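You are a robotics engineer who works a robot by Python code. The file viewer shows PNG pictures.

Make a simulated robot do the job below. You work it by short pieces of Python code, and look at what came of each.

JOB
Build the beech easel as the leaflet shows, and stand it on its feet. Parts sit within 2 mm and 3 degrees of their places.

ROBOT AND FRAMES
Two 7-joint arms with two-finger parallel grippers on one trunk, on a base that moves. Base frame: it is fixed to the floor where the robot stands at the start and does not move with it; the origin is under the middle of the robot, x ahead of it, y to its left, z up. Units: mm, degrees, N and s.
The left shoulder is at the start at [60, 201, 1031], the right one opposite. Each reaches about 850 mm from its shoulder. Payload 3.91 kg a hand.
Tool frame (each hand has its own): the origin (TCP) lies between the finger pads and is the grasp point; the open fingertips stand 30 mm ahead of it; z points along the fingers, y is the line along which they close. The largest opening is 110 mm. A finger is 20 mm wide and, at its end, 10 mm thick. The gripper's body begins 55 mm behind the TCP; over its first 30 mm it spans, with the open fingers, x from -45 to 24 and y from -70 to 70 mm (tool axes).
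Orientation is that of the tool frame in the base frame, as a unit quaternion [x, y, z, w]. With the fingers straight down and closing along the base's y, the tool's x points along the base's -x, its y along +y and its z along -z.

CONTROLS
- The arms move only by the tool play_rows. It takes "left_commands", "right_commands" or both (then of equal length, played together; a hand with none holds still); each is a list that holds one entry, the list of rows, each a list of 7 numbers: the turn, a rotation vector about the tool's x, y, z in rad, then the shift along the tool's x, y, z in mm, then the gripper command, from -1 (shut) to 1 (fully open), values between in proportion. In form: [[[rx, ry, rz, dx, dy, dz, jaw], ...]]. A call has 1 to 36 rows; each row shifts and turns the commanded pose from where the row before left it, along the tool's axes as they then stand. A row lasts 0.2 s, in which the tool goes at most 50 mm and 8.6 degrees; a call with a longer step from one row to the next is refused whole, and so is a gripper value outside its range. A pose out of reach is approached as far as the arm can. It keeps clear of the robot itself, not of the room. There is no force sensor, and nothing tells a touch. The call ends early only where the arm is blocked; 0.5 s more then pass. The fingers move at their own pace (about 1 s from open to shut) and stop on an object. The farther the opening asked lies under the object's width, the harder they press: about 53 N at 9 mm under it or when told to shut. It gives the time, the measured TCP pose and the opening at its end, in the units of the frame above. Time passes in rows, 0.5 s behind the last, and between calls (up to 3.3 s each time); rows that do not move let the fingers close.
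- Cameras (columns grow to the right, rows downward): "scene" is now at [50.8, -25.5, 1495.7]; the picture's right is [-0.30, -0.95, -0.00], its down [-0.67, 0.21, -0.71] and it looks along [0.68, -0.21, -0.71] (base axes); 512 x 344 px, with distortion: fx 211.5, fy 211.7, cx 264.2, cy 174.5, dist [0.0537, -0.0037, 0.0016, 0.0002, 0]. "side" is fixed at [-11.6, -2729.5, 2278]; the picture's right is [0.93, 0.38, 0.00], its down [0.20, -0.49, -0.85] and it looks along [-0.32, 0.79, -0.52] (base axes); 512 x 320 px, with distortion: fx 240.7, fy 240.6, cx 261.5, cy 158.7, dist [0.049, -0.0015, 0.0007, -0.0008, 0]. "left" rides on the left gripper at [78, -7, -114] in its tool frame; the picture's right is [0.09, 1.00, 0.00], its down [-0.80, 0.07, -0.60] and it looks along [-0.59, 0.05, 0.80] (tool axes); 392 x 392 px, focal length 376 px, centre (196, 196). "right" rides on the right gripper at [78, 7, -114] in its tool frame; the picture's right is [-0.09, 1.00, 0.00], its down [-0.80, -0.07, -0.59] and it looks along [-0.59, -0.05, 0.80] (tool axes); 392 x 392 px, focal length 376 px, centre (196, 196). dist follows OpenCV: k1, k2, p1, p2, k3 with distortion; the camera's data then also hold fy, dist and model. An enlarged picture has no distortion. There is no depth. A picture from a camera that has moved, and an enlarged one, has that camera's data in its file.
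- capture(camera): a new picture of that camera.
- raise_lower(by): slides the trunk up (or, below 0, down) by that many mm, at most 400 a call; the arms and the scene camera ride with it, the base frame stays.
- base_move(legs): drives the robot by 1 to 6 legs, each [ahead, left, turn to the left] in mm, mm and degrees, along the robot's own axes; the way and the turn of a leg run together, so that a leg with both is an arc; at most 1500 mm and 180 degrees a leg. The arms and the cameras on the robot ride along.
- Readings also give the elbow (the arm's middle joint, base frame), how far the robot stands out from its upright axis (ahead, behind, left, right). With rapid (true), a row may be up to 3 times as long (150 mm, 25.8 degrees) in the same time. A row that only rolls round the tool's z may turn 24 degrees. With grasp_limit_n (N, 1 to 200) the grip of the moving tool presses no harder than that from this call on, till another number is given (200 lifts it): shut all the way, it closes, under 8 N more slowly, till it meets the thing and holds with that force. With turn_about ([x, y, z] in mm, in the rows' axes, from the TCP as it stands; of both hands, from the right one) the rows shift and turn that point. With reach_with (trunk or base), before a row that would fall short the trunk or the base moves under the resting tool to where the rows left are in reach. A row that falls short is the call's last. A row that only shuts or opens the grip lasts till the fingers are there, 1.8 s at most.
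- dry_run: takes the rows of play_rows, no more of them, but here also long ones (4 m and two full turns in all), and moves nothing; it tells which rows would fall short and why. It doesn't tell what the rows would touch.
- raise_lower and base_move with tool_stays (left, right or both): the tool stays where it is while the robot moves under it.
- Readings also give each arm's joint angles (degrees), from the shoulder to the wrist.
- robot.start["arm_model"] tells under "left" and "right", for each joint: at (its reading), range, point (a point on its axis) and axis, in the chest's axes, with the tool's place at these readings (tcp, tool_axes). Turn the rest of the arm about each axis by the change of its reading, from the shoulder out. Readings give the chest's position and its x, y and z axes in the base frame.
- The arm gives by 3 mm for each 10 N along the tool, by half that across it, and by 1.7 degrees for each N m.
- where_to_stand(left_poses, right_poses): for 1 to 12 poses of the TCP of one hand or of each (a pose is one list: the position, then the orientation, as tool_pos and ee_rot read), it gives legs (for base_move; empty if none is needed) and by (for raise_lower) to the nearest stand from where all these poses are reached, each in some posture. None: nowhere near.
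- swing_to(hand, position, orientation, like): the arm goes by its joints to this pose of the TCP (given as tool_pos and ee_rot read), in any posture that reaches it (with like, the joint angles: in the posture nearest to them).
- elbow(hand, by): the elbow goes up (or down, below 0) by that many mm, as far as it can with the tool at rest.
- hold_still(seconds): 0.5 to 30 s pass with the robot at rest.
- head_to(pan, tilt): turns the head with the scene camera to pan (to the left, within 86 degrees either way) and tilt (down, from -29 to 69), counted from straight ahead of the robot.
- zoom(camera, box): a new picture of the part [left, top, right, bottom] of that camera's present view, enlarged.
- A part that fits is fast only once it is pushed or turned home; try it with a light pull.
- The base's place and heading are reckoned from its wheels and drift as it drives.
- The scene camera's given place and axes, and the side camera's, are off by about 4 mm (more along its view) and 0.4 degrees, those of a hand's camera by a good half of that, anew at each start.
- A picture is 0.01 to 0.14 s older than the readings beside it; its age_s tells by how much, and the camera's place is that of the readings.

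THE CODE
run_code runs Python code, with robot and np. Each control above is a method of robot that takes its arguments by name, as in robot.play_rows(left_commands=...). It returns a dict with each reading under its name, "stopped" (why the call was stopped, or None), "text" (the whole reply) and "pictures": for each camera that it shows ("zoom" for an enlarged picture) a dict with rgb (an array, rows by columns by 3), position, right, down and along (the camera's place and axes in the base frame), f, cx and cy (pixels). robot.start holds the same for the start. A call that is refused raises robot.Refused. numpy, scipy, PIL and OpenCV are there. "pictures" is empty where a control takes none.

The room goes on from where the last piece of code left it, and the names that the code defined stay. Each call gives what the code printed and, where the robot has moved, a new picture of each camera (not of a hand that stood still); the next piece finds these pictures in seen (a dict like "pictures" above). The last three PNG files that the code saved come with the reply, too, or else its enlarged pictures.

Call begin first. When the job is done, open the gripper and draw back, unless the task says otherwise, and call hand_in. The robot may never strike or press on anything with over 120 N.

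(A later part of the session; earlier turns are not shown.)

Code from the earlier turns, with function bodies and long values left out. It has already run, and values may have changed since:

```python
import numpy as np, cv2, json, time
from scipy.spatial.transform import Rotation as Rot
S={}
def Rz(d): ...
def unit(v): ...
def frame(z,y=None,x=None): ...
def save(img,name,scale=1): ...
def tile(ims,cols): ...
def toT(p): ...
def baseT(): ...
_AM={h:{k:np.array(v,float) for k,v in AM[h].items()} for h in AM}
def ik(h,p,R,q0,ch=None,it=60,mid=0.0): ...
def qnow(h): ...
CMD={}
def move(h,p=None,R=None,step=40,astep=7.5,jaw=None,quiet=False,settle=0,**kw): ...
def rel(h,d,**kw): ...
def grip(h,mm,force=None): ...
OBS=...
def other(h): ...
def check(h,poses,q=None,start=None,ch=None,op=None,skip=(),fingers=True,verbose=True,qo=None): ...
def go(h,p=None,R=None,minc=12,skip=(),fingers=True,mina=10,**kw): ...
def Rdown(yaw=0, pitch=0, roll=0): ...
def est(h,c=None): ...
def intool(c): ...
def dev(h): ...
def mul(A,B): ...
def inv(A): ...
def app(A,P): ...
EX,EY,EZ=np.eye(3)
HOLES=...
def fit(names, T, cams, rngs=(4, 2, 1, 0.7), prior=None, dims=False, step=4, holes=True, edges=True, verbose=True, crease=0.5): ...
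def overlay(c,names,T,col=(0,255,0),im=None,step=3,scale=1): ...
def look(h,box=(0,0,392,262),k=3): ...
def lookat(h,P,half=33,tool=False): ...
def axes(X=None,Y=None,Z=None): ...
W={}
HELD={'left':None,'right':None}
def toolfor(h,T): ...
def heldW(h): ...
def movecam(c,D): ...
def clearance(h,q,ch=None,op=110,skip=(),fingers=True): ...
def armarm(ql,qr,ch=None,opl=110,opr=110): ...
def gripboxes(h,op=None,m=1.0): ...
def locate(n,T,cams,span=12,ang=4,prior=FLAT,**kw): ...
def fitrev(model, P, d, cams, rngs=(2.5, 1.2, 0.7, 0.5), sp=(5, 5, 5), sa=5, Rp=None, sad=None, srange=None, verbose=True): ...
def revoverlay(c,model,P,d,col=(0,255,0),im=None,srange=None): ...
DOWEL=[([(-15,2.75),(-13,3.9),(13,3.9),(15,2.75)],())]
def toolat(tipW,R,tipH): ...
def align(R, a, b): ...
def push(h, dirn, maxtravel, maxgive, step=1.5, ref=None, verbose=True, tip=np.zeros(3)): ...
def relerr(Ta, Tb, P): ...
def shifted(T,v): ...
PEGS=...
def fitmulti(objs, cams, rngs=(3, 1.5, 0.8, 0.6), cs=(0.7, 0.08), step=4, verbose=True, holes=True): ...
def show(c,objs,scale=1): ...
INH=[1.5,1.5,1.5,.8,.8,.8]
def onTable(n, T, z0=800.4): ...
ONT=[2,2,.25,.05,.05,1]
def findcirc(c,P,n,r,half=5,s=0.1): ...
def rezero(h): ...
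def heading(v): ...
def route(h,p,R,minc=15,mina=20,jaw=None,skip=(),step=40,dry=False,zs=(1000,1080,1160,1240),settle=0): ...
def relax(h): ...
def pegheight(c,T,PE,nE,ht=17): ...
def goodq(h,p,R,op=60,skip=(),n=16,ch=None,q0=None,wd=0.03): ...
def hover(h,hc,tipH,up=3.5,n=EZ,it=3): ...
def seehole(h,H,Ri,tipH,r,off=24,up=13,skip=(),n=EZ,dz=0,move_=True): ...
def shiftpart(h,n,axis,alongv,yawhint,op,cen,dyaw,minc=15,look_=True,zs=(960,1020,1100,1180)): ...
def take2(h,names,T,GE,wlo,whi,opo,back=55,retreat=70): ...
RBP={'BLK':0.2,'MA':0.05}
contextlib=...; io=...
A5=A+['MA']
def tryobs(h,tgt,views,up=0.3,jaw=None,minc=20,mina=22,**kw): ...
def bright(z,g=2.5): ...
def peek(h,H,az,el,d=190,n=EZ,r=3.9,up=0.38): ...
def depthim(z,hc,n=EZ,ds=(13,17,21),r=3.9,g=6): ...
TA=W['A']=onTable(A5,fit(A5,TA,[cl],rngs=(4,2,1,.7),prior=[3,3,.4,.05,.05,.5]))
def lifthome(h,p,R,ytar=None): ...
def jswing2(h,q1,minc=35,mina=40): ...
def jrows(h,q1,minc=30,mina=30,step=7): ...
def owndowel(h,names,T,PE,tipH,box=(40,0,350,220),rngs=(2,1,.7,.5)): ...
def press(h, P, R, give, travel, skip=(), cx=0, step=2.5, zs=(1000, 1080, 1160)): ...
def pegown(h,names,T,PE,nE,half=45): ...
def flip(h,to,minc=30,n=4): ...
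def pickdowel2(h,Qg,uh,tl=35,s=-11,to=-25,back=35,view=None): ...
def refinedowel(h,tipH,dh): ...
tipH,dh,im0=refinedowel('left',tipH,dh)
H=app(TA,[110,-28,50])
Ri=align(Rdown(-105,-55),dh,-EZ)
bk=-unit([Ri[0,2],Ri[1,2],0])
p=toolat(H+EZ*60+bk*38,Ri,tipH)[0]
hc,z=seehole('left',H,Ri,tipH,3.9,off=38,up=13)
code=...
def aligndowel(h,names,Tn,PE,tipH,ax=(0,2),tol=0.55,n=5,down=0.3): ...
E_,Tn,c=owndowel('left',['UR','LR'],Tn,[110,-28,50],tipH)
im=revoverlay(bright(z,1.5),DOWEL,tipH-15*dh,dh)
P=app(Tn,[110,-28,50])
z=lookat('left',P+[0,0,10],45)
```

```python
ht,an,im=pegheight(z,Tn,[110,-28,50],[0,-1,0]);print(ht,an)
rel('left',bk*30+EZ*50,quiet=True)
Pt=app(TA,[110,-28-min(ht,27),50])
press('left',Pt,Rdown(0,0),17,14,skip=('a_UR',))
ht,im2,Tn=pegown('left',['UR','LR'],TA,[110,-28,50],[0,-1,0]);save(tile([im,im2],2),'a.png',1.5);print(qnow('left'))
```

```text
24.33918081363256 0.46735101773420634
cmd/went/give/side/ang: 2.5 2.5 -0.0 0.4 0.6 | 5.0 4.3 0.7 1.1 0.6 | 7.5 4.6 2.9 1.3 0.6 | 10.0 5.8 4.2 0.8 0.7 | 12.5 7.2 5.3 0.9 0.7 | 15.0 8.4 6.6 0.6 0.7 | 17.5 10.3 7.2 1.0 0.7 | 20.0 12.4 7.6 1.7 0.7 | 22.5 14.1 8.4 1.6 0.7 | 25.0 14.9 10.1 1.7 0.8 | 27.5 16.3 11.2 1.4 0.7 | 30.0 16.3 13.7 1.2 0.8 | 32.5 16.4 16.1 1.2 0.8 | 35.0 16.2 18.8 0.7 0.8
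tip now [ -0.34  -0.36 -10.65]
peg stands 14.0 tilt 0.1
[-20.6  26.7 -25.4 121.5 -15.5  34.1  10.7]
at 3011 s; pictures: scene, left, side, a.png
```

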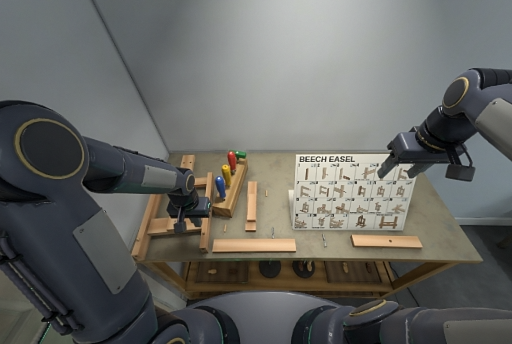

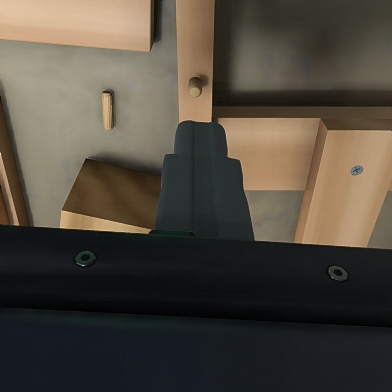

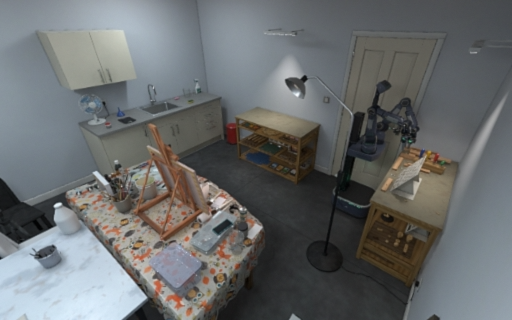

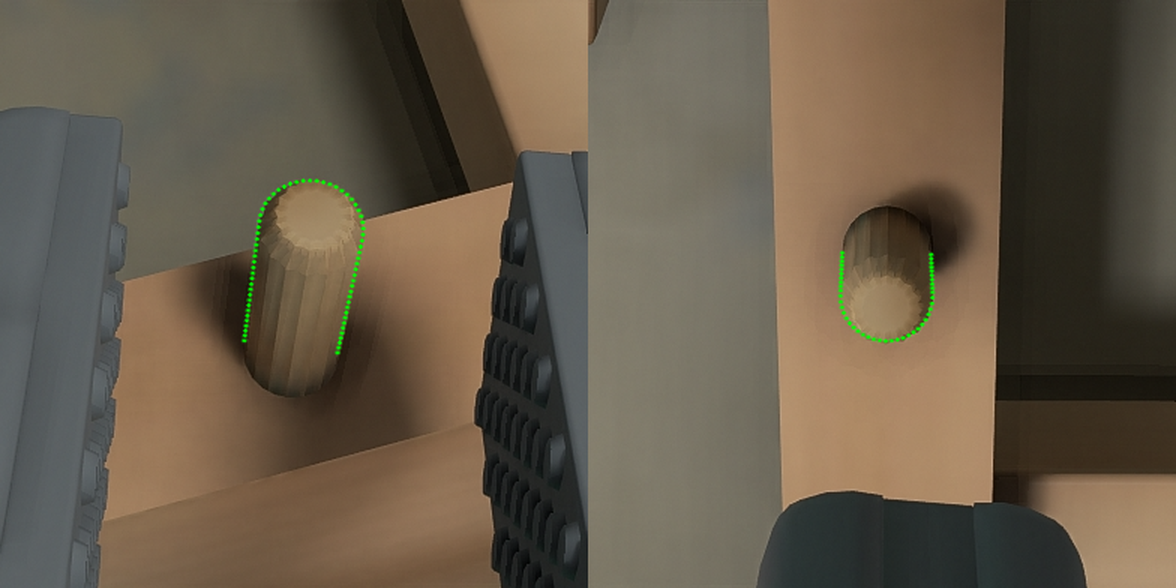

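```python
PEGS['UR']=[((110,-28,50),(0,-1,0),14.0)];OBS['pegR']=(app(TA,[110,-35,50]),np.eye(3),np.array([4,4,7.]))
route('left',[600,400,1200],Rdown(0,0),minc=20,jaw=50);print(qnow('left'),toT(S['left_elbow']))
tryobs('right',[530,130,810],[(70,62,380),(60,60,380)],up=0.1,jaw=66);c=look('right',k=3)
print(W['LE'])
Tl_=locate('LE',W['LE'],[c],span=8,ang=2);save(overlay(c,'LE',Tl_),'a.png')
```

```text
[-18.8   8.4 -26.3  86.  -15.9  84.   -5.7] [ 288.97  370.16 1437.1 ]
view 70 62 380 [  7.6  41.3  61.8 120.6 -51.5  72.2  15.3]
(array([580.66, 106.08, 760.4 ]), array([[ 0.,  1., -0.],
       [-1.,  0., -0.],
       [ 0.,  0.,  1.]]))
search 0.0 [-0.5 -5.   0. ]
fit ['LE'] d [-0.8   1.25  1.75  0.01 -0.07 -0.07] sd [0.08 0.89 0.32 0.09 0.1  0.03] n 209 med 0.04 inl 1.00
at 3016 s; pictures: scene, right, left, side, a.png
```

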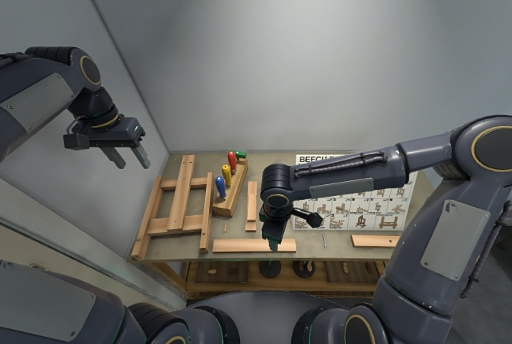

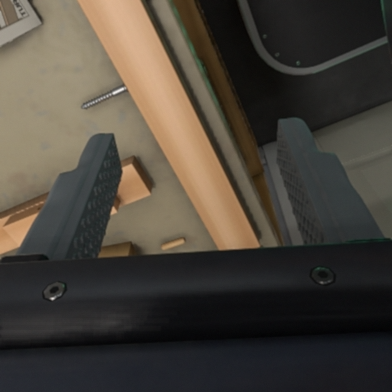

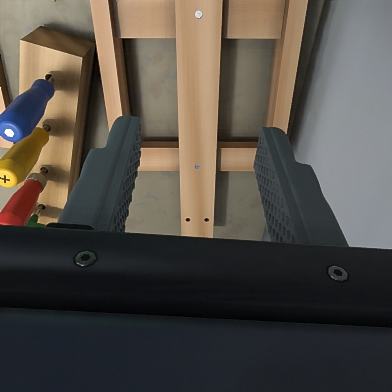

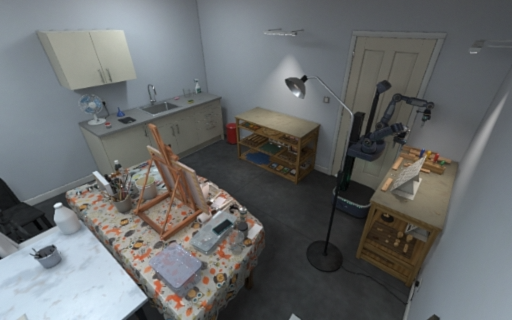

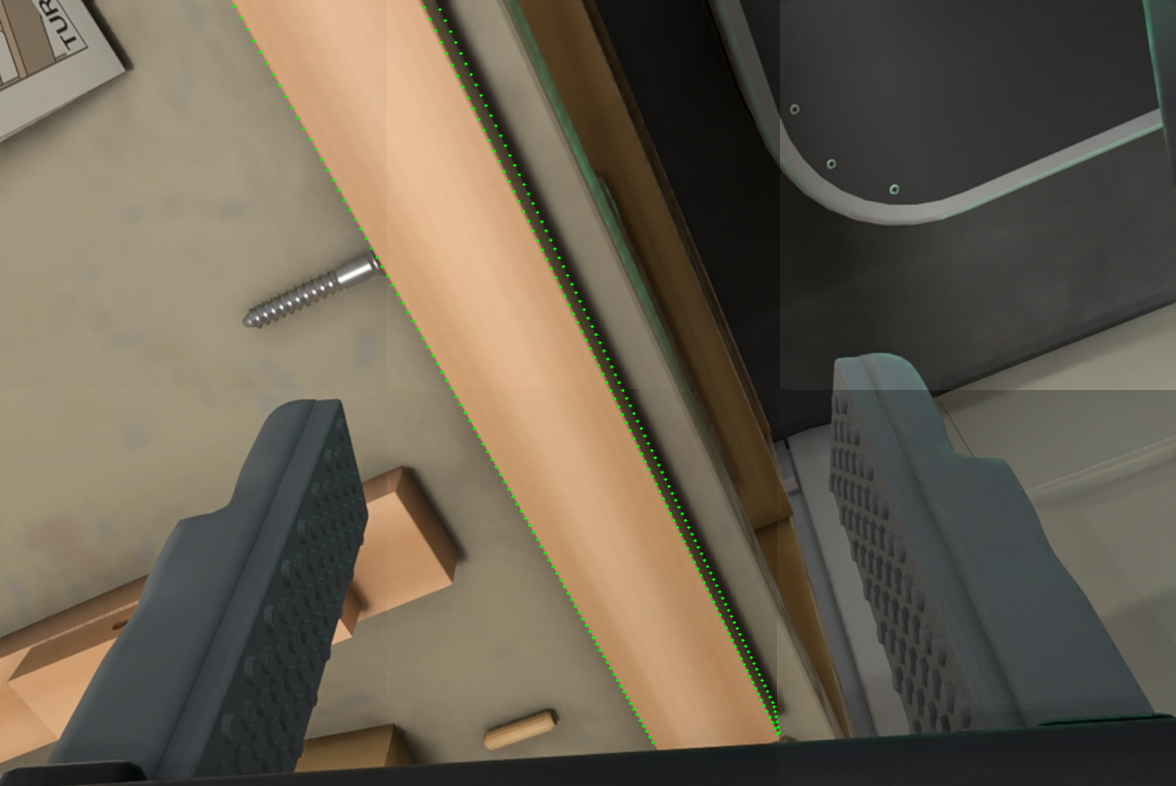

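```python
W['LE']=shifted(W['LE'],[-1.0,0,0])
w=shiftpart('right','LE',0,38,90,60,None,0);print(w,HELD['right'][1],qnow('right'))
rel('right',[0,0,80],quiet=True)
def searchho(names,G,centre,Rs,Xs,Ys,Zs,top=6,opl=50,opr=45,taker='left'):
    giver=other(taker);res=[]
    for X in Xs:
      for Y in Ys:
        for Z in Zs:
          for key,Rm in Rs:
            T=(np.array([X,Y,Z])-Rm@np.array(centre,float),Rm);pr,Rr=toolfor(giver,T);pl,Rl=mul(T,G)
            qr,er=ik(giver,pr,Rr,np.array([10,30,20,100,0,60,0.])*(1 if giver=='right' else np.array([-1,1,-1,1,1,1,1])),it=40)
            if er>1: continue
            ql,el=ik(taker,pl-Rl[:,2]*50,Rl,np.array([10,30,20,100,0,60,0.])*(1 if taker=='right' else np.array([-1,1,-1,1,1,1,1])),it=40)
            if el>1: continue
            m=lambda h,q:np.minimum(q-_AM[h]['range'][:,0],_AM[h]['range'][:,1]-q).min()
            cr=clearance(giver,qr,op=opr)[0];cl=clearance(taker,ql,op=opl)[0];aa=armarm(ql,qr,None,opl,opr) if taker=='left' else armarm(qr,ql,None,opr,opl)
            res.append((round(min(m(giver,qr),m(taker,ql),30)+min(cr,cl,70)/3+min(ql[5],qr[5],35)/2+min(aa,25)),X,Y,Z,key,round(cr),round(cl),round(aa),qr.round(),ql.round()))
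    res.sort(key=lambda t:-t[0])
    for r in res[:top]: print(r)
GL=(np.array([0,-73-4.0,50.]),frame(EY,x=EX))
R0=W['LE'][1];Rs=[((yaw,rol),Rz(yaw)@Rot.from_rotvec(R0[:,0]*np.radians(rol)).as_matrix()@R0) for yaw in (-60,-90,-110) for rol in (0,-25,-45,25,45)]
searchho('LE',GL,[0,-50,50],Rs,(560,640),(0,80),(1150,1220),top=8)
```

```text
right opening 44.6
44.6 (array([-36.72, -50.02,  71.75]), array([[ 1., -0., -0.],
       [-0., -1.,  0.],
       [-0., -0., -1.]])) [  4.4  64.4  46.  114.7 -76.9  61.5   3.2]
right cmd [527.71  67.78 971.57] err [3.19 0.56 3.21] ang [-0.24  0.31  0.04] open 44.6
(90, 560, 0, 1150, (-90, 0), 79, 106, 19, array([-20.,  13.,  21., 103., -20.,  79.,  46.]), array([  9.,  28.,  10., 121.,  77.,  69., -56.]))
(90, 560, 0, 1150, (-90, -25), 74, 130, 19, array([  1.,   4.,  24., 111.,   3.,  64.,  22.]), array([ -9.,  13.,   3., 115.,  55.,  56., -22.]))
(90, 560, 0, 1150, (-90, -45), 73, 146, 19, array([ 20.,   2.,  29., 117.,  28.,  61.,  -5.]), array([-26.,  12.,  -2., 104.,  28.,  56.,  10.]))
(90, 560, 0, 1150, (-110, 0), 79, 109, 19, array([-24.,  14.,  18., 102., -20.,  79.,  67.]), array([  6.,  39.,  11., 101.,  59.,  82., -42.]))
(90, 560, 0, 1150, (-110, -25), 78, 146, 19, array([ -5.,   0.,  23., 115.,  -1.,  55.,  47.]), array([ -8.,  27.,   5.,  97.,  44.,  75., -23.]))
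(90, 560, 0, 1220, (-90, -25), 105, 128, 19, array([ -0.,   2.,  26., 100.,   4.,  76.,  26.]), array([-16.,   8.,   0., 107.,  50.,  61.,  -8.]))
(90, 560, 0, 1220, (-90, -45), 104, 144, 19, array([ 17.,  -2.,  29., 107.,  27.,  71.,   3.]), array([-30.,  10.,  -3.,  94.,  24.,  66.,  20.]))
(90, 560, 0, 1220, (-110, -25), 108, 149, 19, array([ -5.,  -2.,  26., 104.,  -1.,  68.,  50.]), array([-12.,  22.,   3.,  89.,  45.,  82., -13.]))
at 3027 s; pictures: scene, right, side
```

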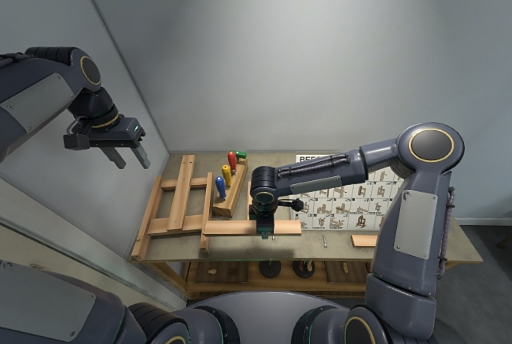

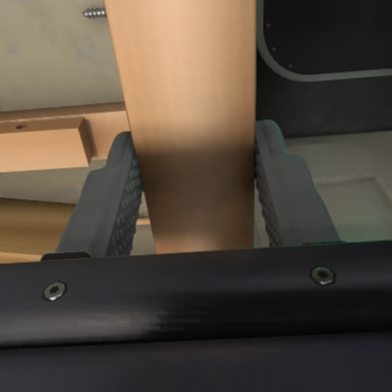

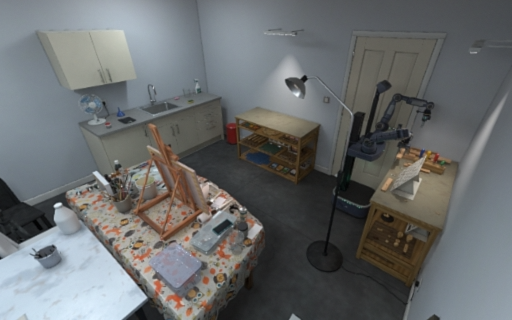

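```python
Rm=dict(Rs)[(-90,-45)];Th=(np.array([560,20,1170.])-Rm@np.array([0,-50,50.]),Rm)
route('right',*toolfor('right',Th),minc=30,step=30,settle=1);rezero('right');print(qnow('right'))
T=heldW('right');p,R=mul(T,GL)
route('left',p-R[:,2]*110-R[:,0]*(-70),R,jaw=46,minc=30,settle=2);rezero('left');print(qnow('left'))
hh=HELD['right'];HELD['right']=None;check('left',[(p-R[:,2]*55,R),(p,R)],op=46);HELD['right']=hh
ca=look('left',k=3);save(overlay(ca,'LE',T),'a.png')
```

```text
[ 62.9  26.   95.4 113.9  -5.1  55.8  32.1]
[-32.6  -6.6  -8.9 107.9  23.4  69.5  17.6]
chk [ 561.   80. 1229.] ikerr 0.0 clear 107 leftwall:85 arm 23 [-31.   9. -10. 102.  28.  63.  10.]
chk [ 561.   41. 1190.] ikerr 0.0 clear 151 leftwall:85 arm 16 [-33.  14.  -8. 105.  31.  53.   8.]
at 3033 s; pictures: scene, right, left, side, a.png
```

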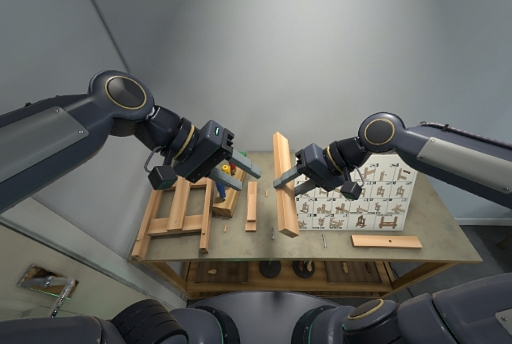

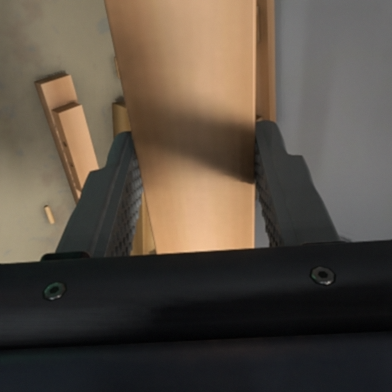

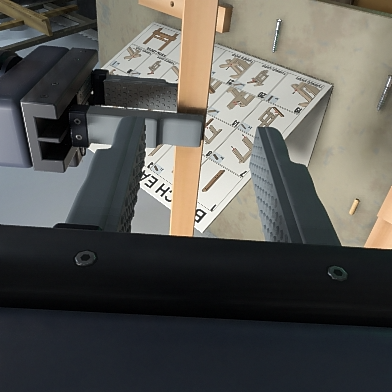

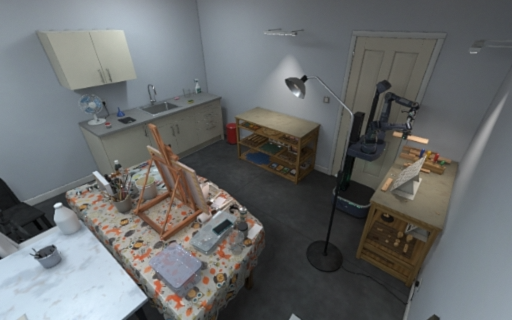

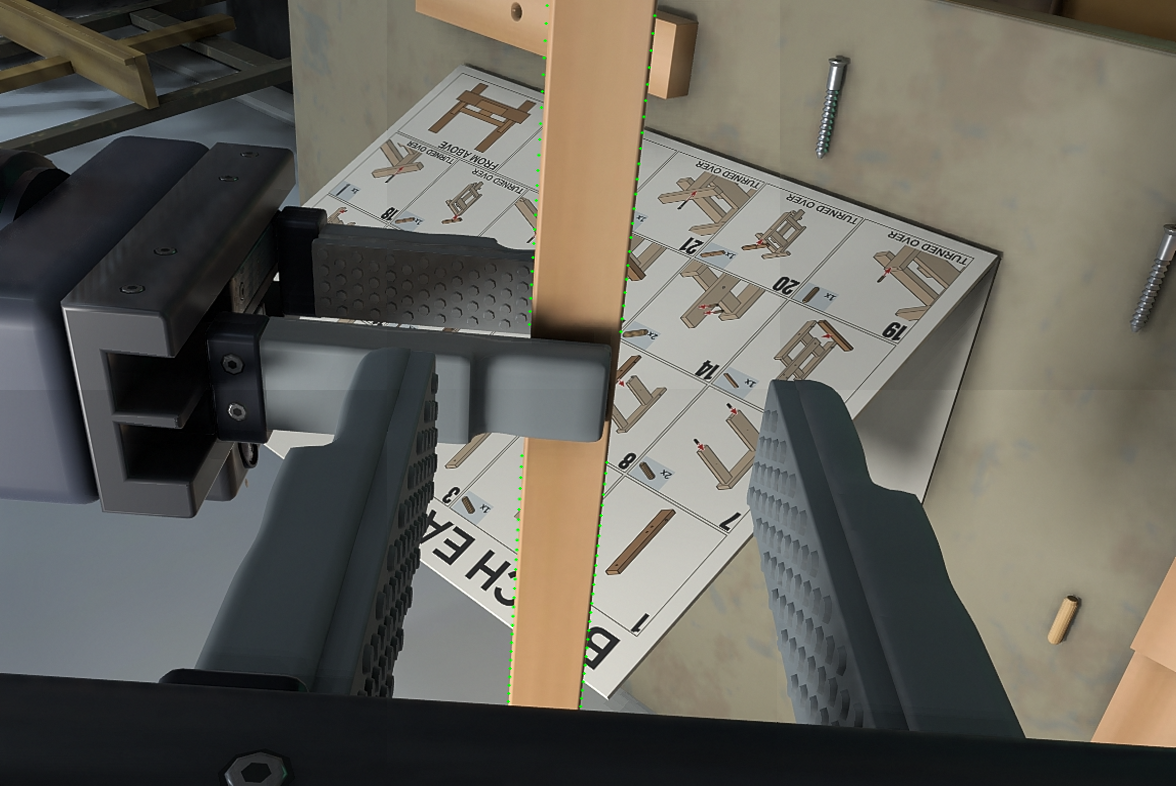

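```python
Tn=fit('LE',T,[ca],rngs=(2,1,.6),prior=[1,1,1,.3,.3,.3],holes=False)
take2('left','LE',Tn,GL,18,22,66,back=55,retreat=80)
# turn the hole edge toward the right camera
T=heldW('left');print(T)
for k,(X,az,el) in enumerate([(110,0,0)]):
    Hh=app(T,[X,-28,50]);print(Hh,T[1][:,1])
```

```text
fit ['LE'] d [ 0.   -1.11 -1.2  -0.01 -0.12 -0.06] sd [1.   0.43 0.46 0.3  0.2  0.19] n 74 med 0.05 inl 0.96 
left opening 19.4
dev (array([-0.34, -0.63,  0.99]), array([-0.61, -0.01, -0.52])) (array([-0.39,  0.33,  0.8 ]), array([0.02, 0.15, 0.24]))
right opening 65.6
(array([ 0.39, 49.85, 75.74]), array([[ 1., -0., -0.],
       [-0.,  0., -1.],
       [ 0.,  1.,  0.]])) (array([-0.56, -0.88, -0.29]), array([-0.4 ,  0.08, -0.39]))
(array([ 560.17,   21.69, 1098.63]), array([[-1.  ,  0.  ,  0.01],
       [-0.01, -0.7 , -0.71],
       [ 0.  , -0.71,  0.7 ]]))
[ 450.36    5.35 1153.95] [ 0.   -0.7  -0.71]
at 3043 s; pictures: scene, right, left, side
```

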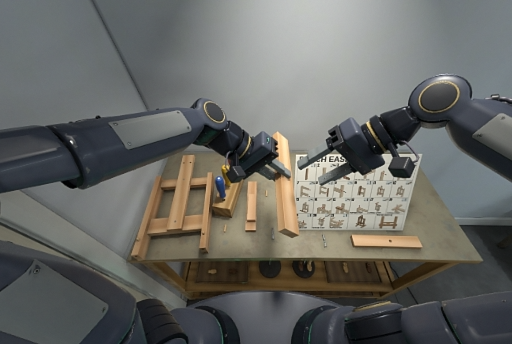

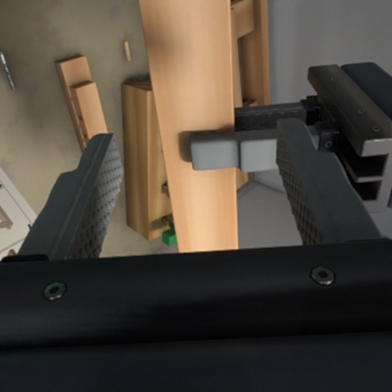

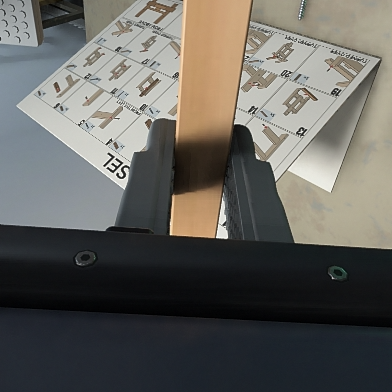

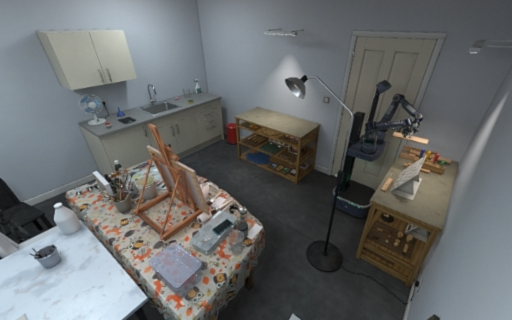

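```python
route('right',[540,-230,1200],Rdown(30,20),minc=30,jaw=80)
Rm=axes(X=-EX,Y=-EY);Tv=(np.array([600,120,1200.])-Rm@np.array([0,-28,50.]),Rm)
route('left',*toolfor('left',Tv),minc=30,step=30,settle=1);rezero('left');print(qnow('left'))
cams=[];T=heldW('left')
for X in (110,-110):
    Hh=app(T,[X,-28,50]);tryobs('right',Hh,[(90,10,230),(85,10,240),(80,8,250)],up=0.38,jaw=90)
    c=look('right',k=3);z=lookat('right',Hh,33);cams.append((c,z))
    Tn=fit('LE',T,[c],rngs=(3,1.5,.7,.5),prior=[3,3,3,.5,.5,.5],holes=False)
    zz=movecam(z,mul(c['tool'],inv(z['tool'])));hc,rr,q=findcirc(dict(zz,occ=[]),app(Tn,[X,-28,50]),Tn[1][:,1],3.9,half=4);print(X,app(inv(Tn),hc),rr,q)
    if X==110: save(depthim(zz,hc,n=Tn[1][:,1],g=4),'a.png',1.2)
    save(overlay(c,'LE',Tn),'b.png' if X>0 else 'c.png',0.7)
```

```text
[ -0.8  22.6 -14.7 108.4  71.4  89.9 -43.3]
view 90 10 230 [ 56.2  57.  120.6 116.4 -31.9  56.4 -21.2]
fit ['LE'] d [ 2.73 -2.12 -0.48 -0.02 -0.21 -0.25] sd [0.3  1.88 0.34 0.3  0.06 0.27] n 87 med 0.05 inl 1.00 
110 [110.32 -28.    50.3 ] 3.769602462379849 0.9583333333333334
view 90 10 230 [ 31.1  65.2 100.   72.2 -38.2  73.9 -44. ]
fit ['LE'] d [ 1.95 -2.41 -0.11 -0.15 -0.31 -0.17] sd [0.41 1.78 0.3  0.28 0.06 0.3 ] n 89 med 0.04 inl 1.00 
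-110 [-110.18  -28.     50.27] 3.7643667833207393 0.8958333333333334
at 3052 s; pictures: scene, right, left, side, a.png, b.png, c.png
```

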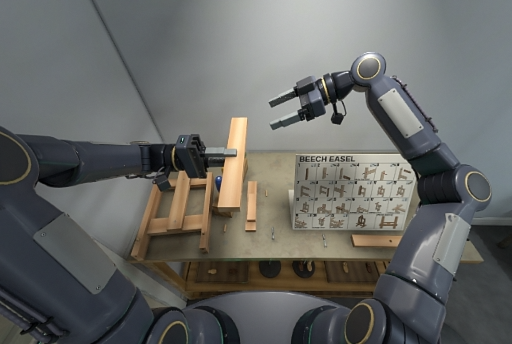

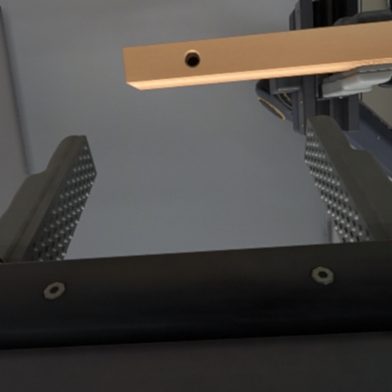

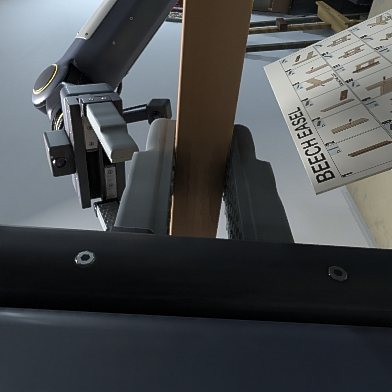

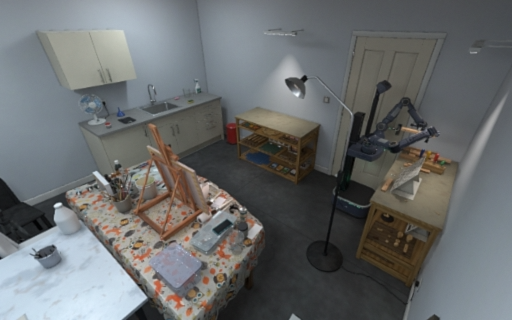

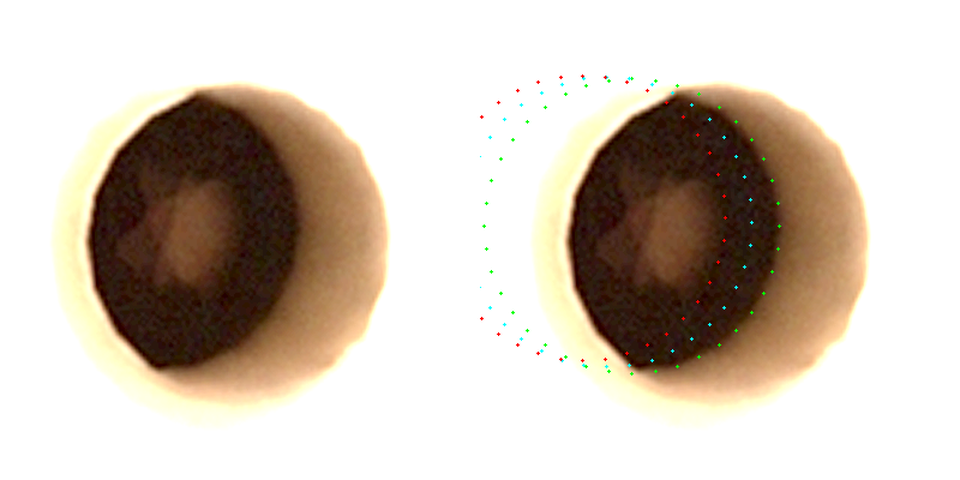

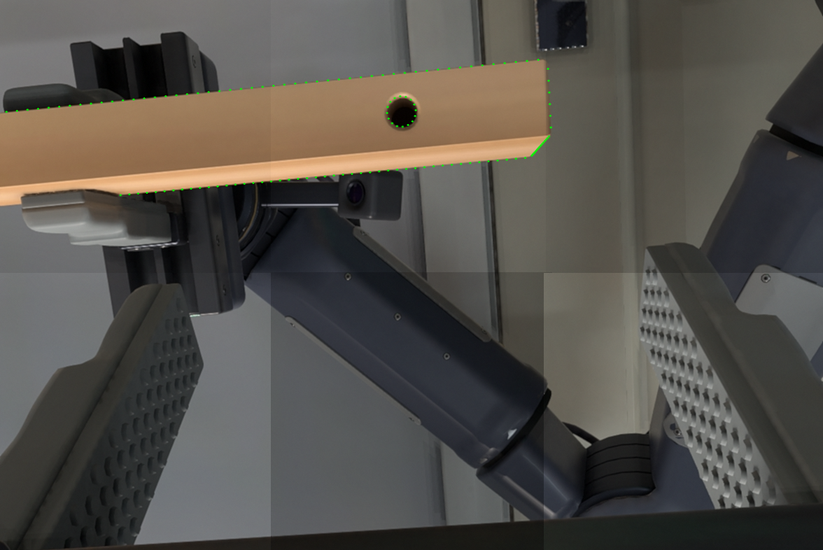

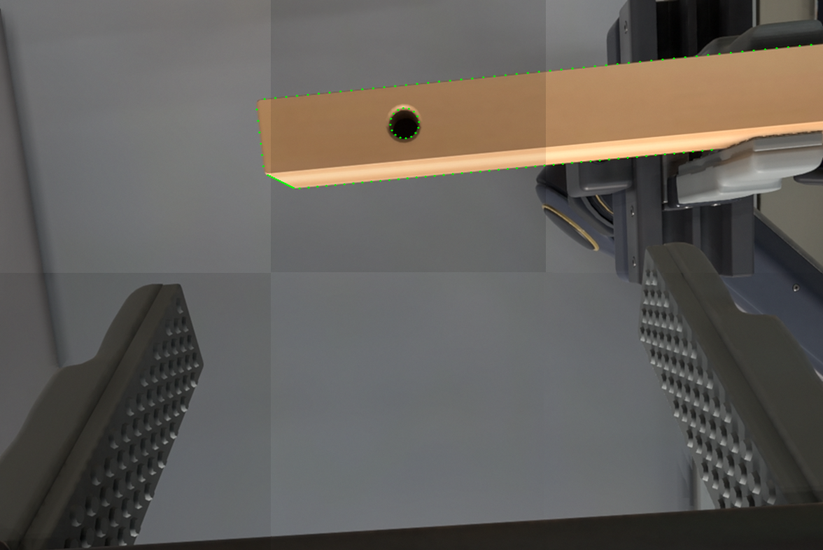

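```python
for rb in (1.5,0.05):
    RBP['LE']=rb;Ts,cs=fitmulti([('LE',T,[3,3,3,.5,.5,.5])],[cams[0][0],cams[1][0]],holes=False)
HELD['left']=('LE',mul(inv(est('left')),Ts[0]));print(HELD['left'][1])
HOLES['LE']=[((-110,-28,50),(0,1,0),4.7),((110,-28,50),(0,1,0),4.7)]
SYM=(np.array([0,0,100.]),np.diag([-1.,1,-1]))   # half turn about the ledge's Y axis
for nm,Tt in (('as is',TA),('turned',mul(TA,SYM))):
    p,R=toolfor('left',shifted(Tt,[0,0,20]));print(nm,p.round(),heading(-R[:,0]))
    for o in goodq('left',p,R,op=20,skip=('pegL','pegR','a_UL','a_UR'))[:2]: print('  ',o[1].round(),o[2])
```

```text
obj ['LE'] d [ 2.34 -1.89 -0.23 -0.05 -0.26 -0.14] n 176 med 0.05 inl 1.00
  cams [[-0.28, 0.12, 0.12, 0.0, -0.03, 0.03], [0.15, -0.02, -0.11, -0.0, 0.03, -0.01]]
  obj ['LE'] d [ 2.57  1.65 -0.78 -0.07 -0.23 -0.04] n 177 med 0.05 inl 0.98
  cams [[-0.24, -0.02, 0.15, 0.01, -0.01, 0.03], [0.1, -0.07, -0.11, -0.01, 0.01, -0.02]]
(array([-1.38, 51.25, 72.05]), array([[ 1.  , -0.  , -0.01],
       [-0.01,  0.01, -1.  ],
       [ 0.  ,  1.  ,  0.01]]))
as is [548. 394. 921.] 94.6444415319767
   [-11.  30. -39. 119.   1.  28.  72.] (14.481229075620831, 'leftwall:held')
   [ -1.  27. -26. 119. -14.  28.  85.] (14.48793456516023, 'leftwall:held')
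turned [547. 397. 921.] -85.35555846802332
   [  7.  26. -17. 119. -23.  31. -88.] (14.502561879944324, 'leftwall:held')
   [  4.  27. -20. 119. -20.  30. -90.] (14.501083352249225, 'leftwall:held')
at 3052 s; pictures: none, as the robot has not moved
```

```python
RBP['LE']=0.8
HELD['left']=('LE',(np.array([-1.9,50.0,75.2]),np.array([[1.,0,0],[0,0,-1],[0,1,0]])))
route('right',[520,-200,1150],Rdown(40,20),minc=30,jaw=90)
p,R=toolfor('left',shifted(TA,[0,0,19]))
route('left',[560,250,1150],Rdown(40,0),minc=30,step=30);print(qnow('left'))
go('left',p+[0,-15,130],R,quiet=True,step=30,minc=20);rezero('left');print(qnow('left'),baseT()[1]+S['stands out'][2])
go('left',p+[0,0,25],R,quiet=True,step=20,minc=8,settle=1);rezero('left');go('left',p,R,quiet=True,step=10,minc=2,skip=('pegL','pegR'),settle=2);rezero('left')
tryobs('right',app(TA,[20,-35,50]),[(55,14,330),(60,16,340),(65,18,350)],up=0.25,jaw=100,mina=18)
cr=look('right',k=3);cl=look('left',k=3)
Ts,cs=fitmulti([(A5,TA,ONT),('LE',heldW('left'),INH)],[cr,cl])
print(relerr(Ts[1],Ts[0],[[110,-28,50],[-110,-28,50]]))
save(show(cs[0],[(A5,Ts[0]),('LE',Ts[1])]),'a.png');save(show(cs[1],[(A5,Ts[0]),('LE',Ts[1])]),'b.png')
```

```text
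[-28.4   7.7 -12.3 104.6 -18.   74.2  61.8]
left cmd [ 547.6   378.31 1052.6 ] err [ 2.04 -4.3  -1.29] ang [-0.49 -0.09 -0.5 ] open 19.4
[-14.7   9.1 -27.1 114.2 -18.4  54.8  93. ] 433.7287170335044
view 65 18 350 [   1.1   71.    53.3  135.9 -144.4   53.1   90.3]
  obj ['UL', 'LR', 'TR', 'UR', 'MA'] d [ 1.06 -1.73  0.01 -0.01 -0.   -0.22] n 711 med 0.11 inl 0.89
  obj ['LE'] d [ 0.31 -0.24 -1.48 -0.26 -0.69 -0.04] n 256 med 0.08 inl 0.98
  cams [[-0.26, 0.15, 0.39, 0.02, -0.01, 0.01], [0.06, 0.12, -0.12, 0.03, 0.02, 0.02]]
(array([[ 1.42,  1.92, 20.12],
       [ 1.14,  1.87, 17.03]]), array([-0.75, -0.75,  0.08]))
at 3066 s; pictures: scene, right, left, side, a.png, b.png
```

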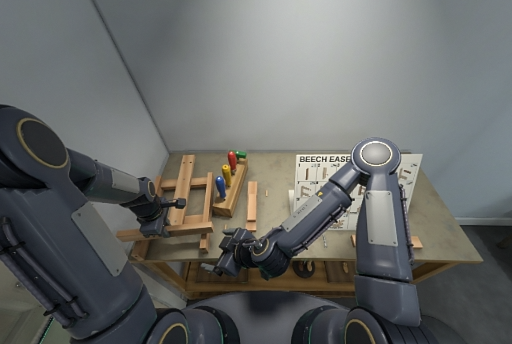

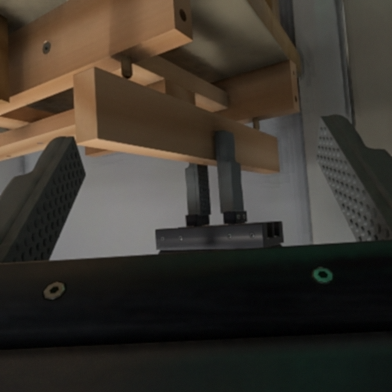

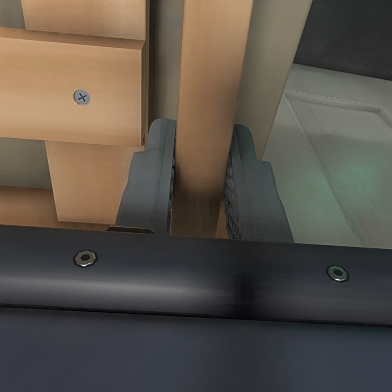

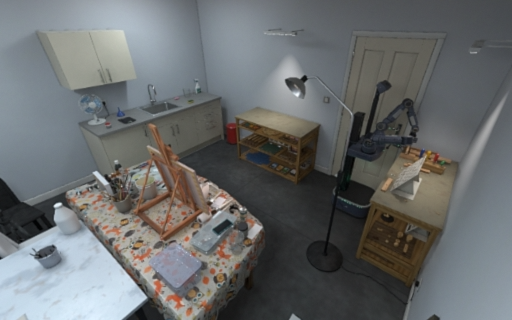

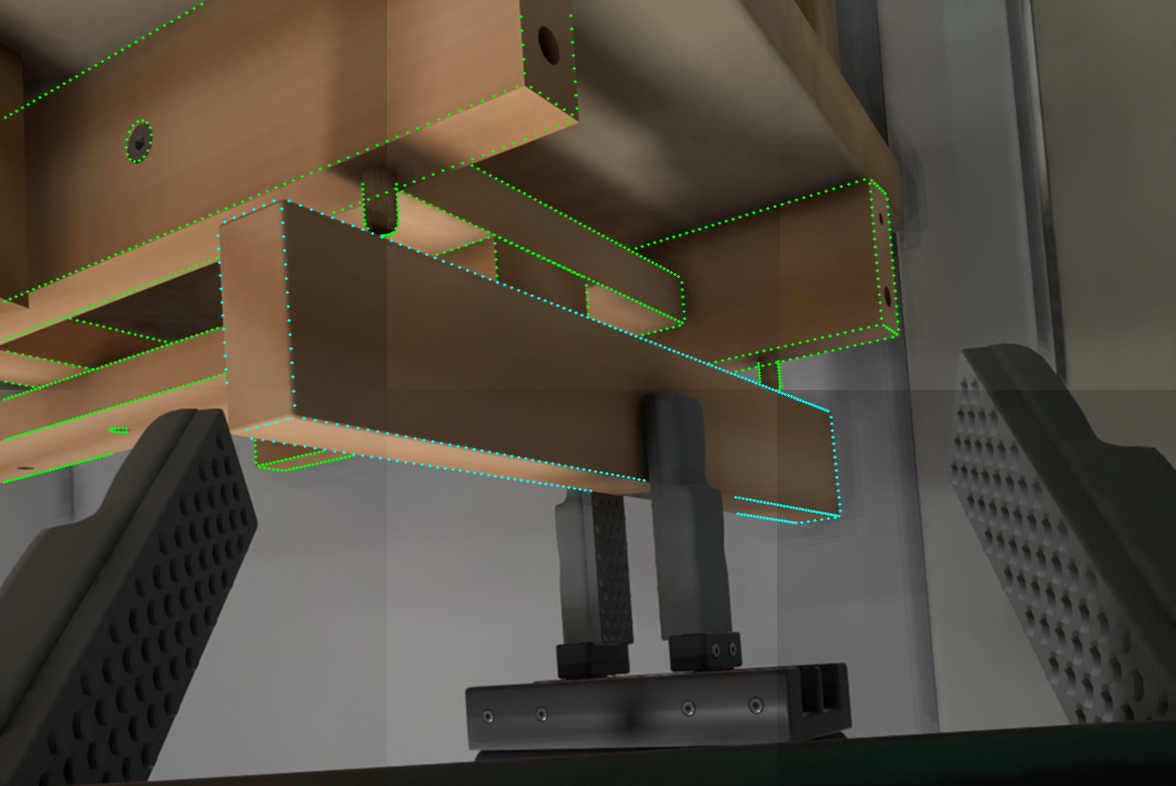

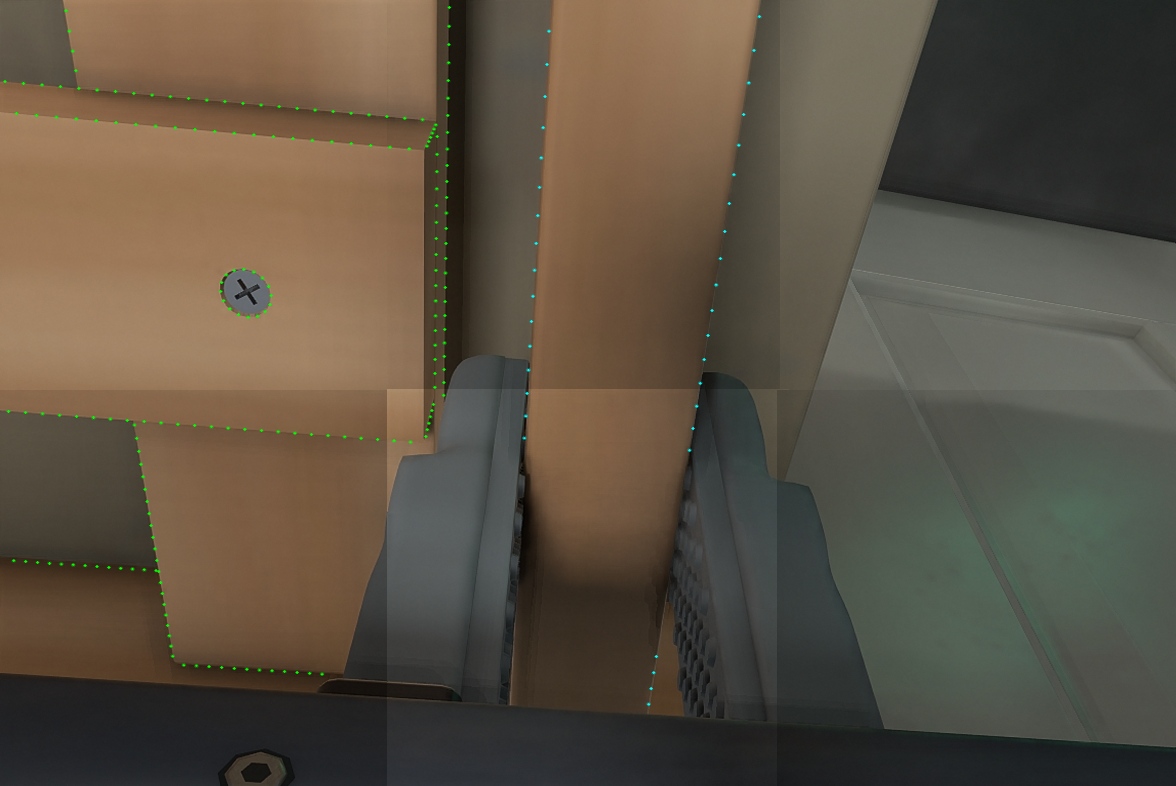

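```python
def servo(h,name,names,T,Tp,PEs,up,n=4,tol=0.6,gain=0.85,prior=INH,dirn=EZ,k=3):
    # T: the built part, Tp: the held part as last fitted
    for i in range(n):
        e,a=relerr(Tp,shifted(T,dirn*up),PEs);lat=e-np.outer(e@dirn,dirn)
        if i and np.abs(lat).max()<tol and np.abs(a).max()<0.45 and abs((e@dirn).mean())<1.2: break
        ce=app(Tp,np.mean(PEs,0));Rc=Rot.from_rotvec(-np.radians(a)*0.7).as_matrix();v=-e.mean(0)*gain
        p,R=CMD[h];move(h,ce+Rc@(p-ce)+v,Rc@R,quiet=True,step=5,settle=3)
        cams=[look(other(h),k=k),look(h,k=k)]
        with contextlib.redirect_stdout(io.StringIO()): Ts,cs=fitmulti([(names,T,ONT),(name,heldW(h),prior)],cams,rngs=(2.5,1.2,.7,.5))
        T,Tp=Ts;e,a=relerr(Tp,T,PEs);print(e.ravel(),a)
    return T,Tp,cs
PE2=[[110,-28,50],[-110,-28,50]]
T,Tp,cs=servo('left','LE',A5,Ts[0],Ts[1],PE2,16)
save(show(cs[0],[(A5,T),('LE',Tp)]),'a.png')
```

```text
[ 1.09 -0.12 16.72  0.72 -0.15 15.73] [-0.25 -0.13  0.1 ]
[-1.51 -0.92 15.17  0.03 -0.8  16.02] [ 0.22 -0.02 -0.4 ]
[-0.59 -0.21 15.96 -0.99 -0.25 16.63] [ 0.18 -0.06  0.11]
[ 0.67 -0.45 16.45  0.22 -0.49 15.11] [-0.36  0.11  0.12]
at 3070 s; pictures: scene, side, a.png
```

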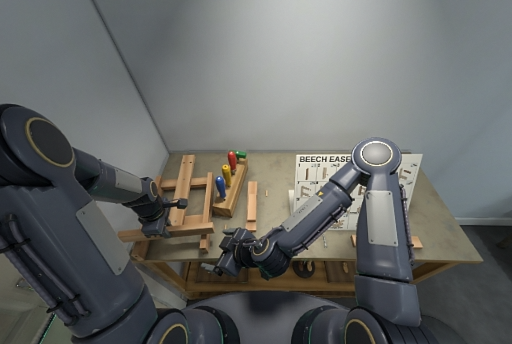

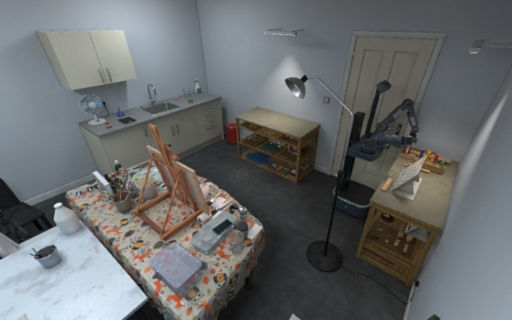

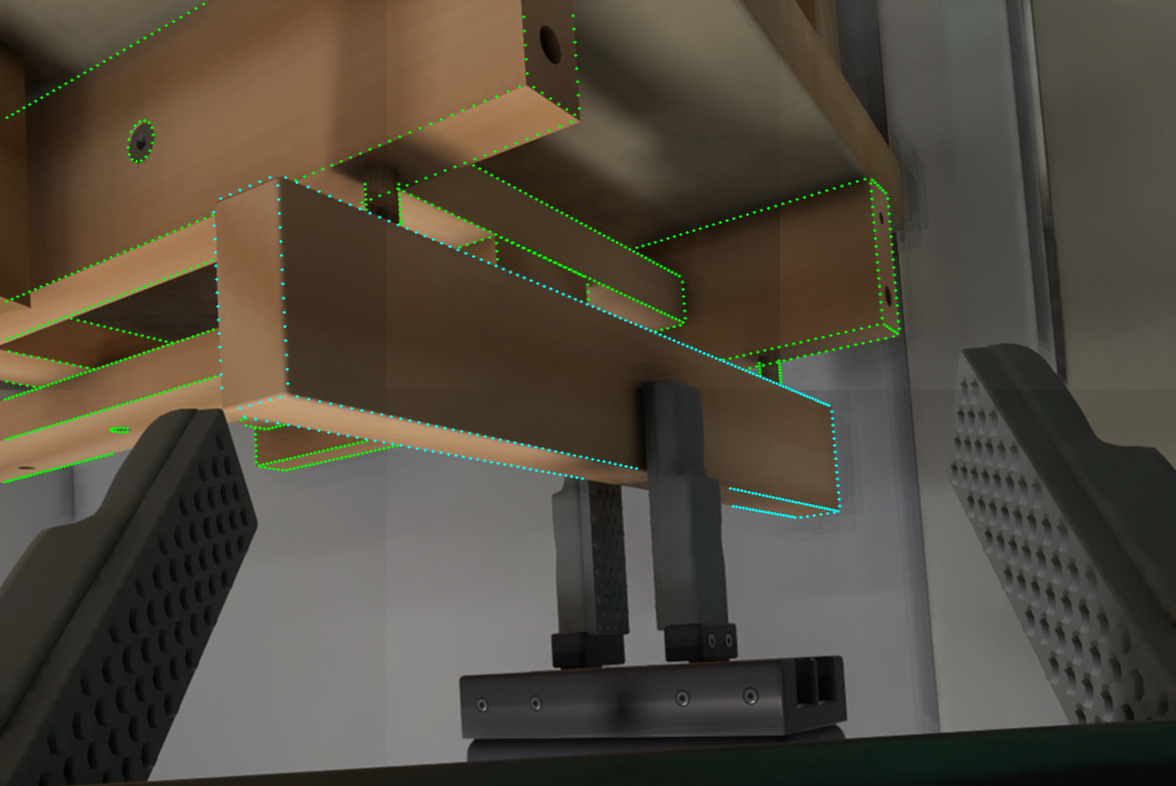

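```python
W['A']=TA=onTable(A5,T)
def refit(h,name,names,T,Tp=None,prior=INH,k=3):
    cams=[look(other(h),k=k),look(h,k=k)]
    with contextlib.redirect_stdout(io.StringIO()): Ts,cs=fitmulti([(names,T,ONT),(name,heldW(h) if Tp is None else Tp,prior)],cams,rngs=(3,1.5,.7,.5))
    return Ts[0],Ts[1],cs
a,g=push('left',[0,0,-1],9,10,step=2)
T,Tp,cs=refit('left','LE',A5,TA);print(relerr(Tp,T,PE2));save(show(cs[0],[(A5,T),('LE',Tp)]),'a.png')
```

```text
cmd/went/give/side/ang: 2.0 1.9 0.1 1.2 0.6 | 4.0 4.4 -0.4 1.0 0.6 | 6.0 5.3 0.7 0.4 0.4 | 8.0 5.6 2.4 0.7 0.4 | 10.0 7.5 2.5 2.1 0.6 | 12.0 8.1 3.9 2.4 0.6 | 14.0 9.0 5.0 2.3 0.6 | 16.0 9.1 6.9 1.3 0.6
(array([[ 0.51, -0.08,  7.92],
       [ 0.82, -0.06,  7.71]]), array([-0.04, -0.16, -0.08]))
at 3074 s; pictures: scene, left, side, a.png
```

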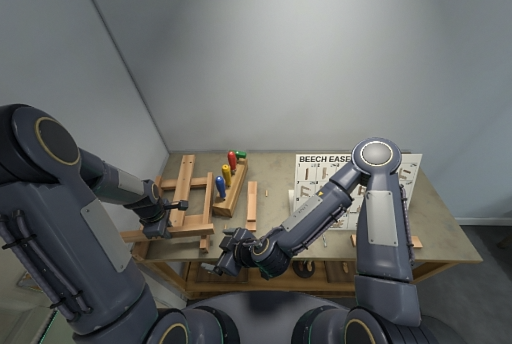

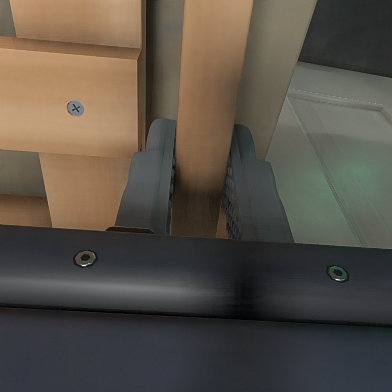

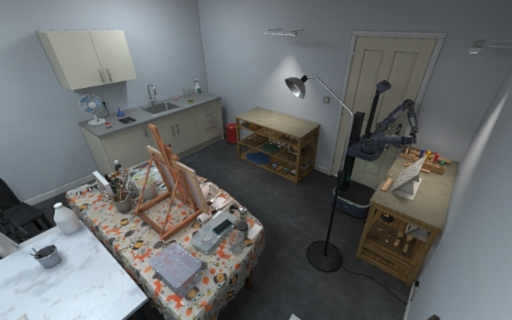

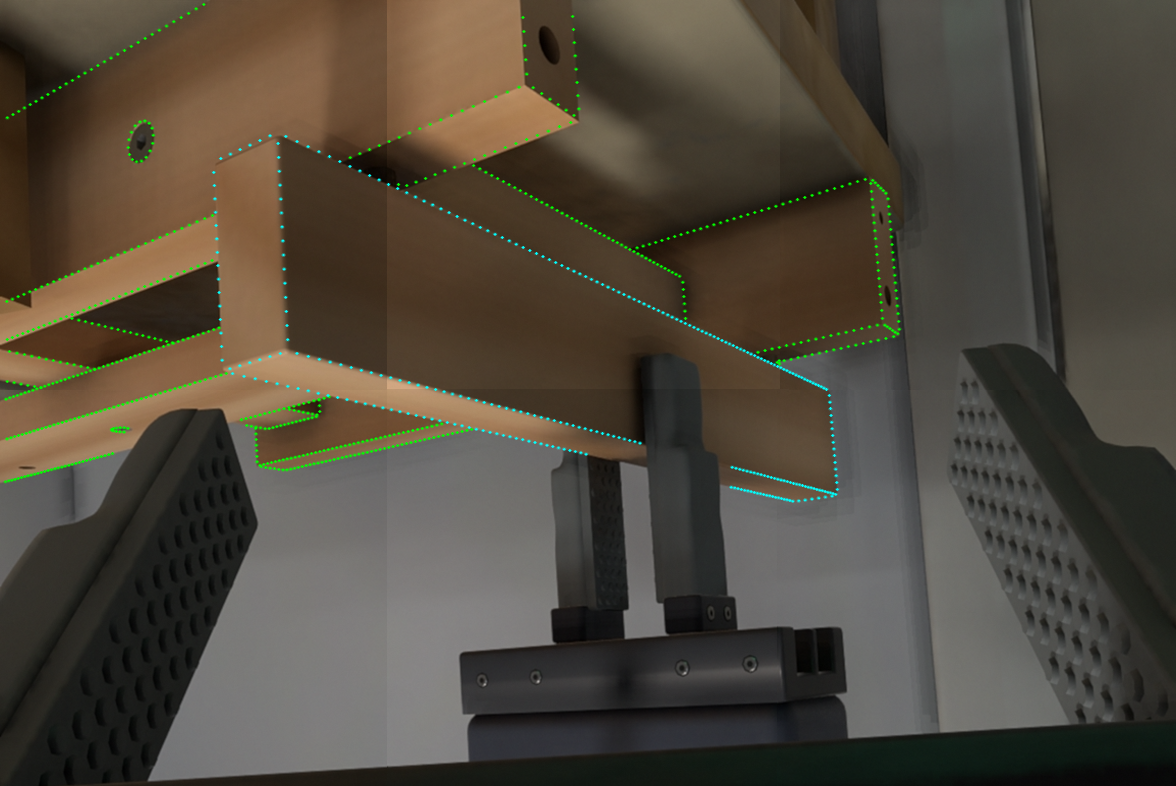

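```python
a,g=push('left',[0,0,-1],9.5,12.5,step=2.5);print(dev('left'))
T,Tp,cs=refit('left','LE',A5,TA,prior=[1.5,1.5,3,.8,.8,.8]);print(relerr(Tp,T,PE2));save(show(cs[0],[(A5,T),('LE',Tp)]),'a.png')
```

```text
cmd/went/give/side/ang: 2.5 1.9 0.6 0.5 0.6 | 5.0 2.7 2.3 0.2 0.6 | 7.5 3.6 3.9 0.2 0.6 | 10.0 4.7 5.3 0.4 0.6 | 12.5 5.0 7.5 0.4 0.6 | 15.0 5.5 9.5 0.6 0.6 | 17.5 8.3 9.2 0.3 0.7 | 20.0 11.0 9.0 0.6 0.7
(array([-0.39, -1.1 , 16.95]), array([-0.27, -0.58, -0.13]))
(array([[0.61, 0.17, 0.63],
       [0.95, 0.2 , 2.01]]), array([ 0.4 , -0.46, -0.09]))
at 3078 s; pictures: scene, left, side, a.png
```

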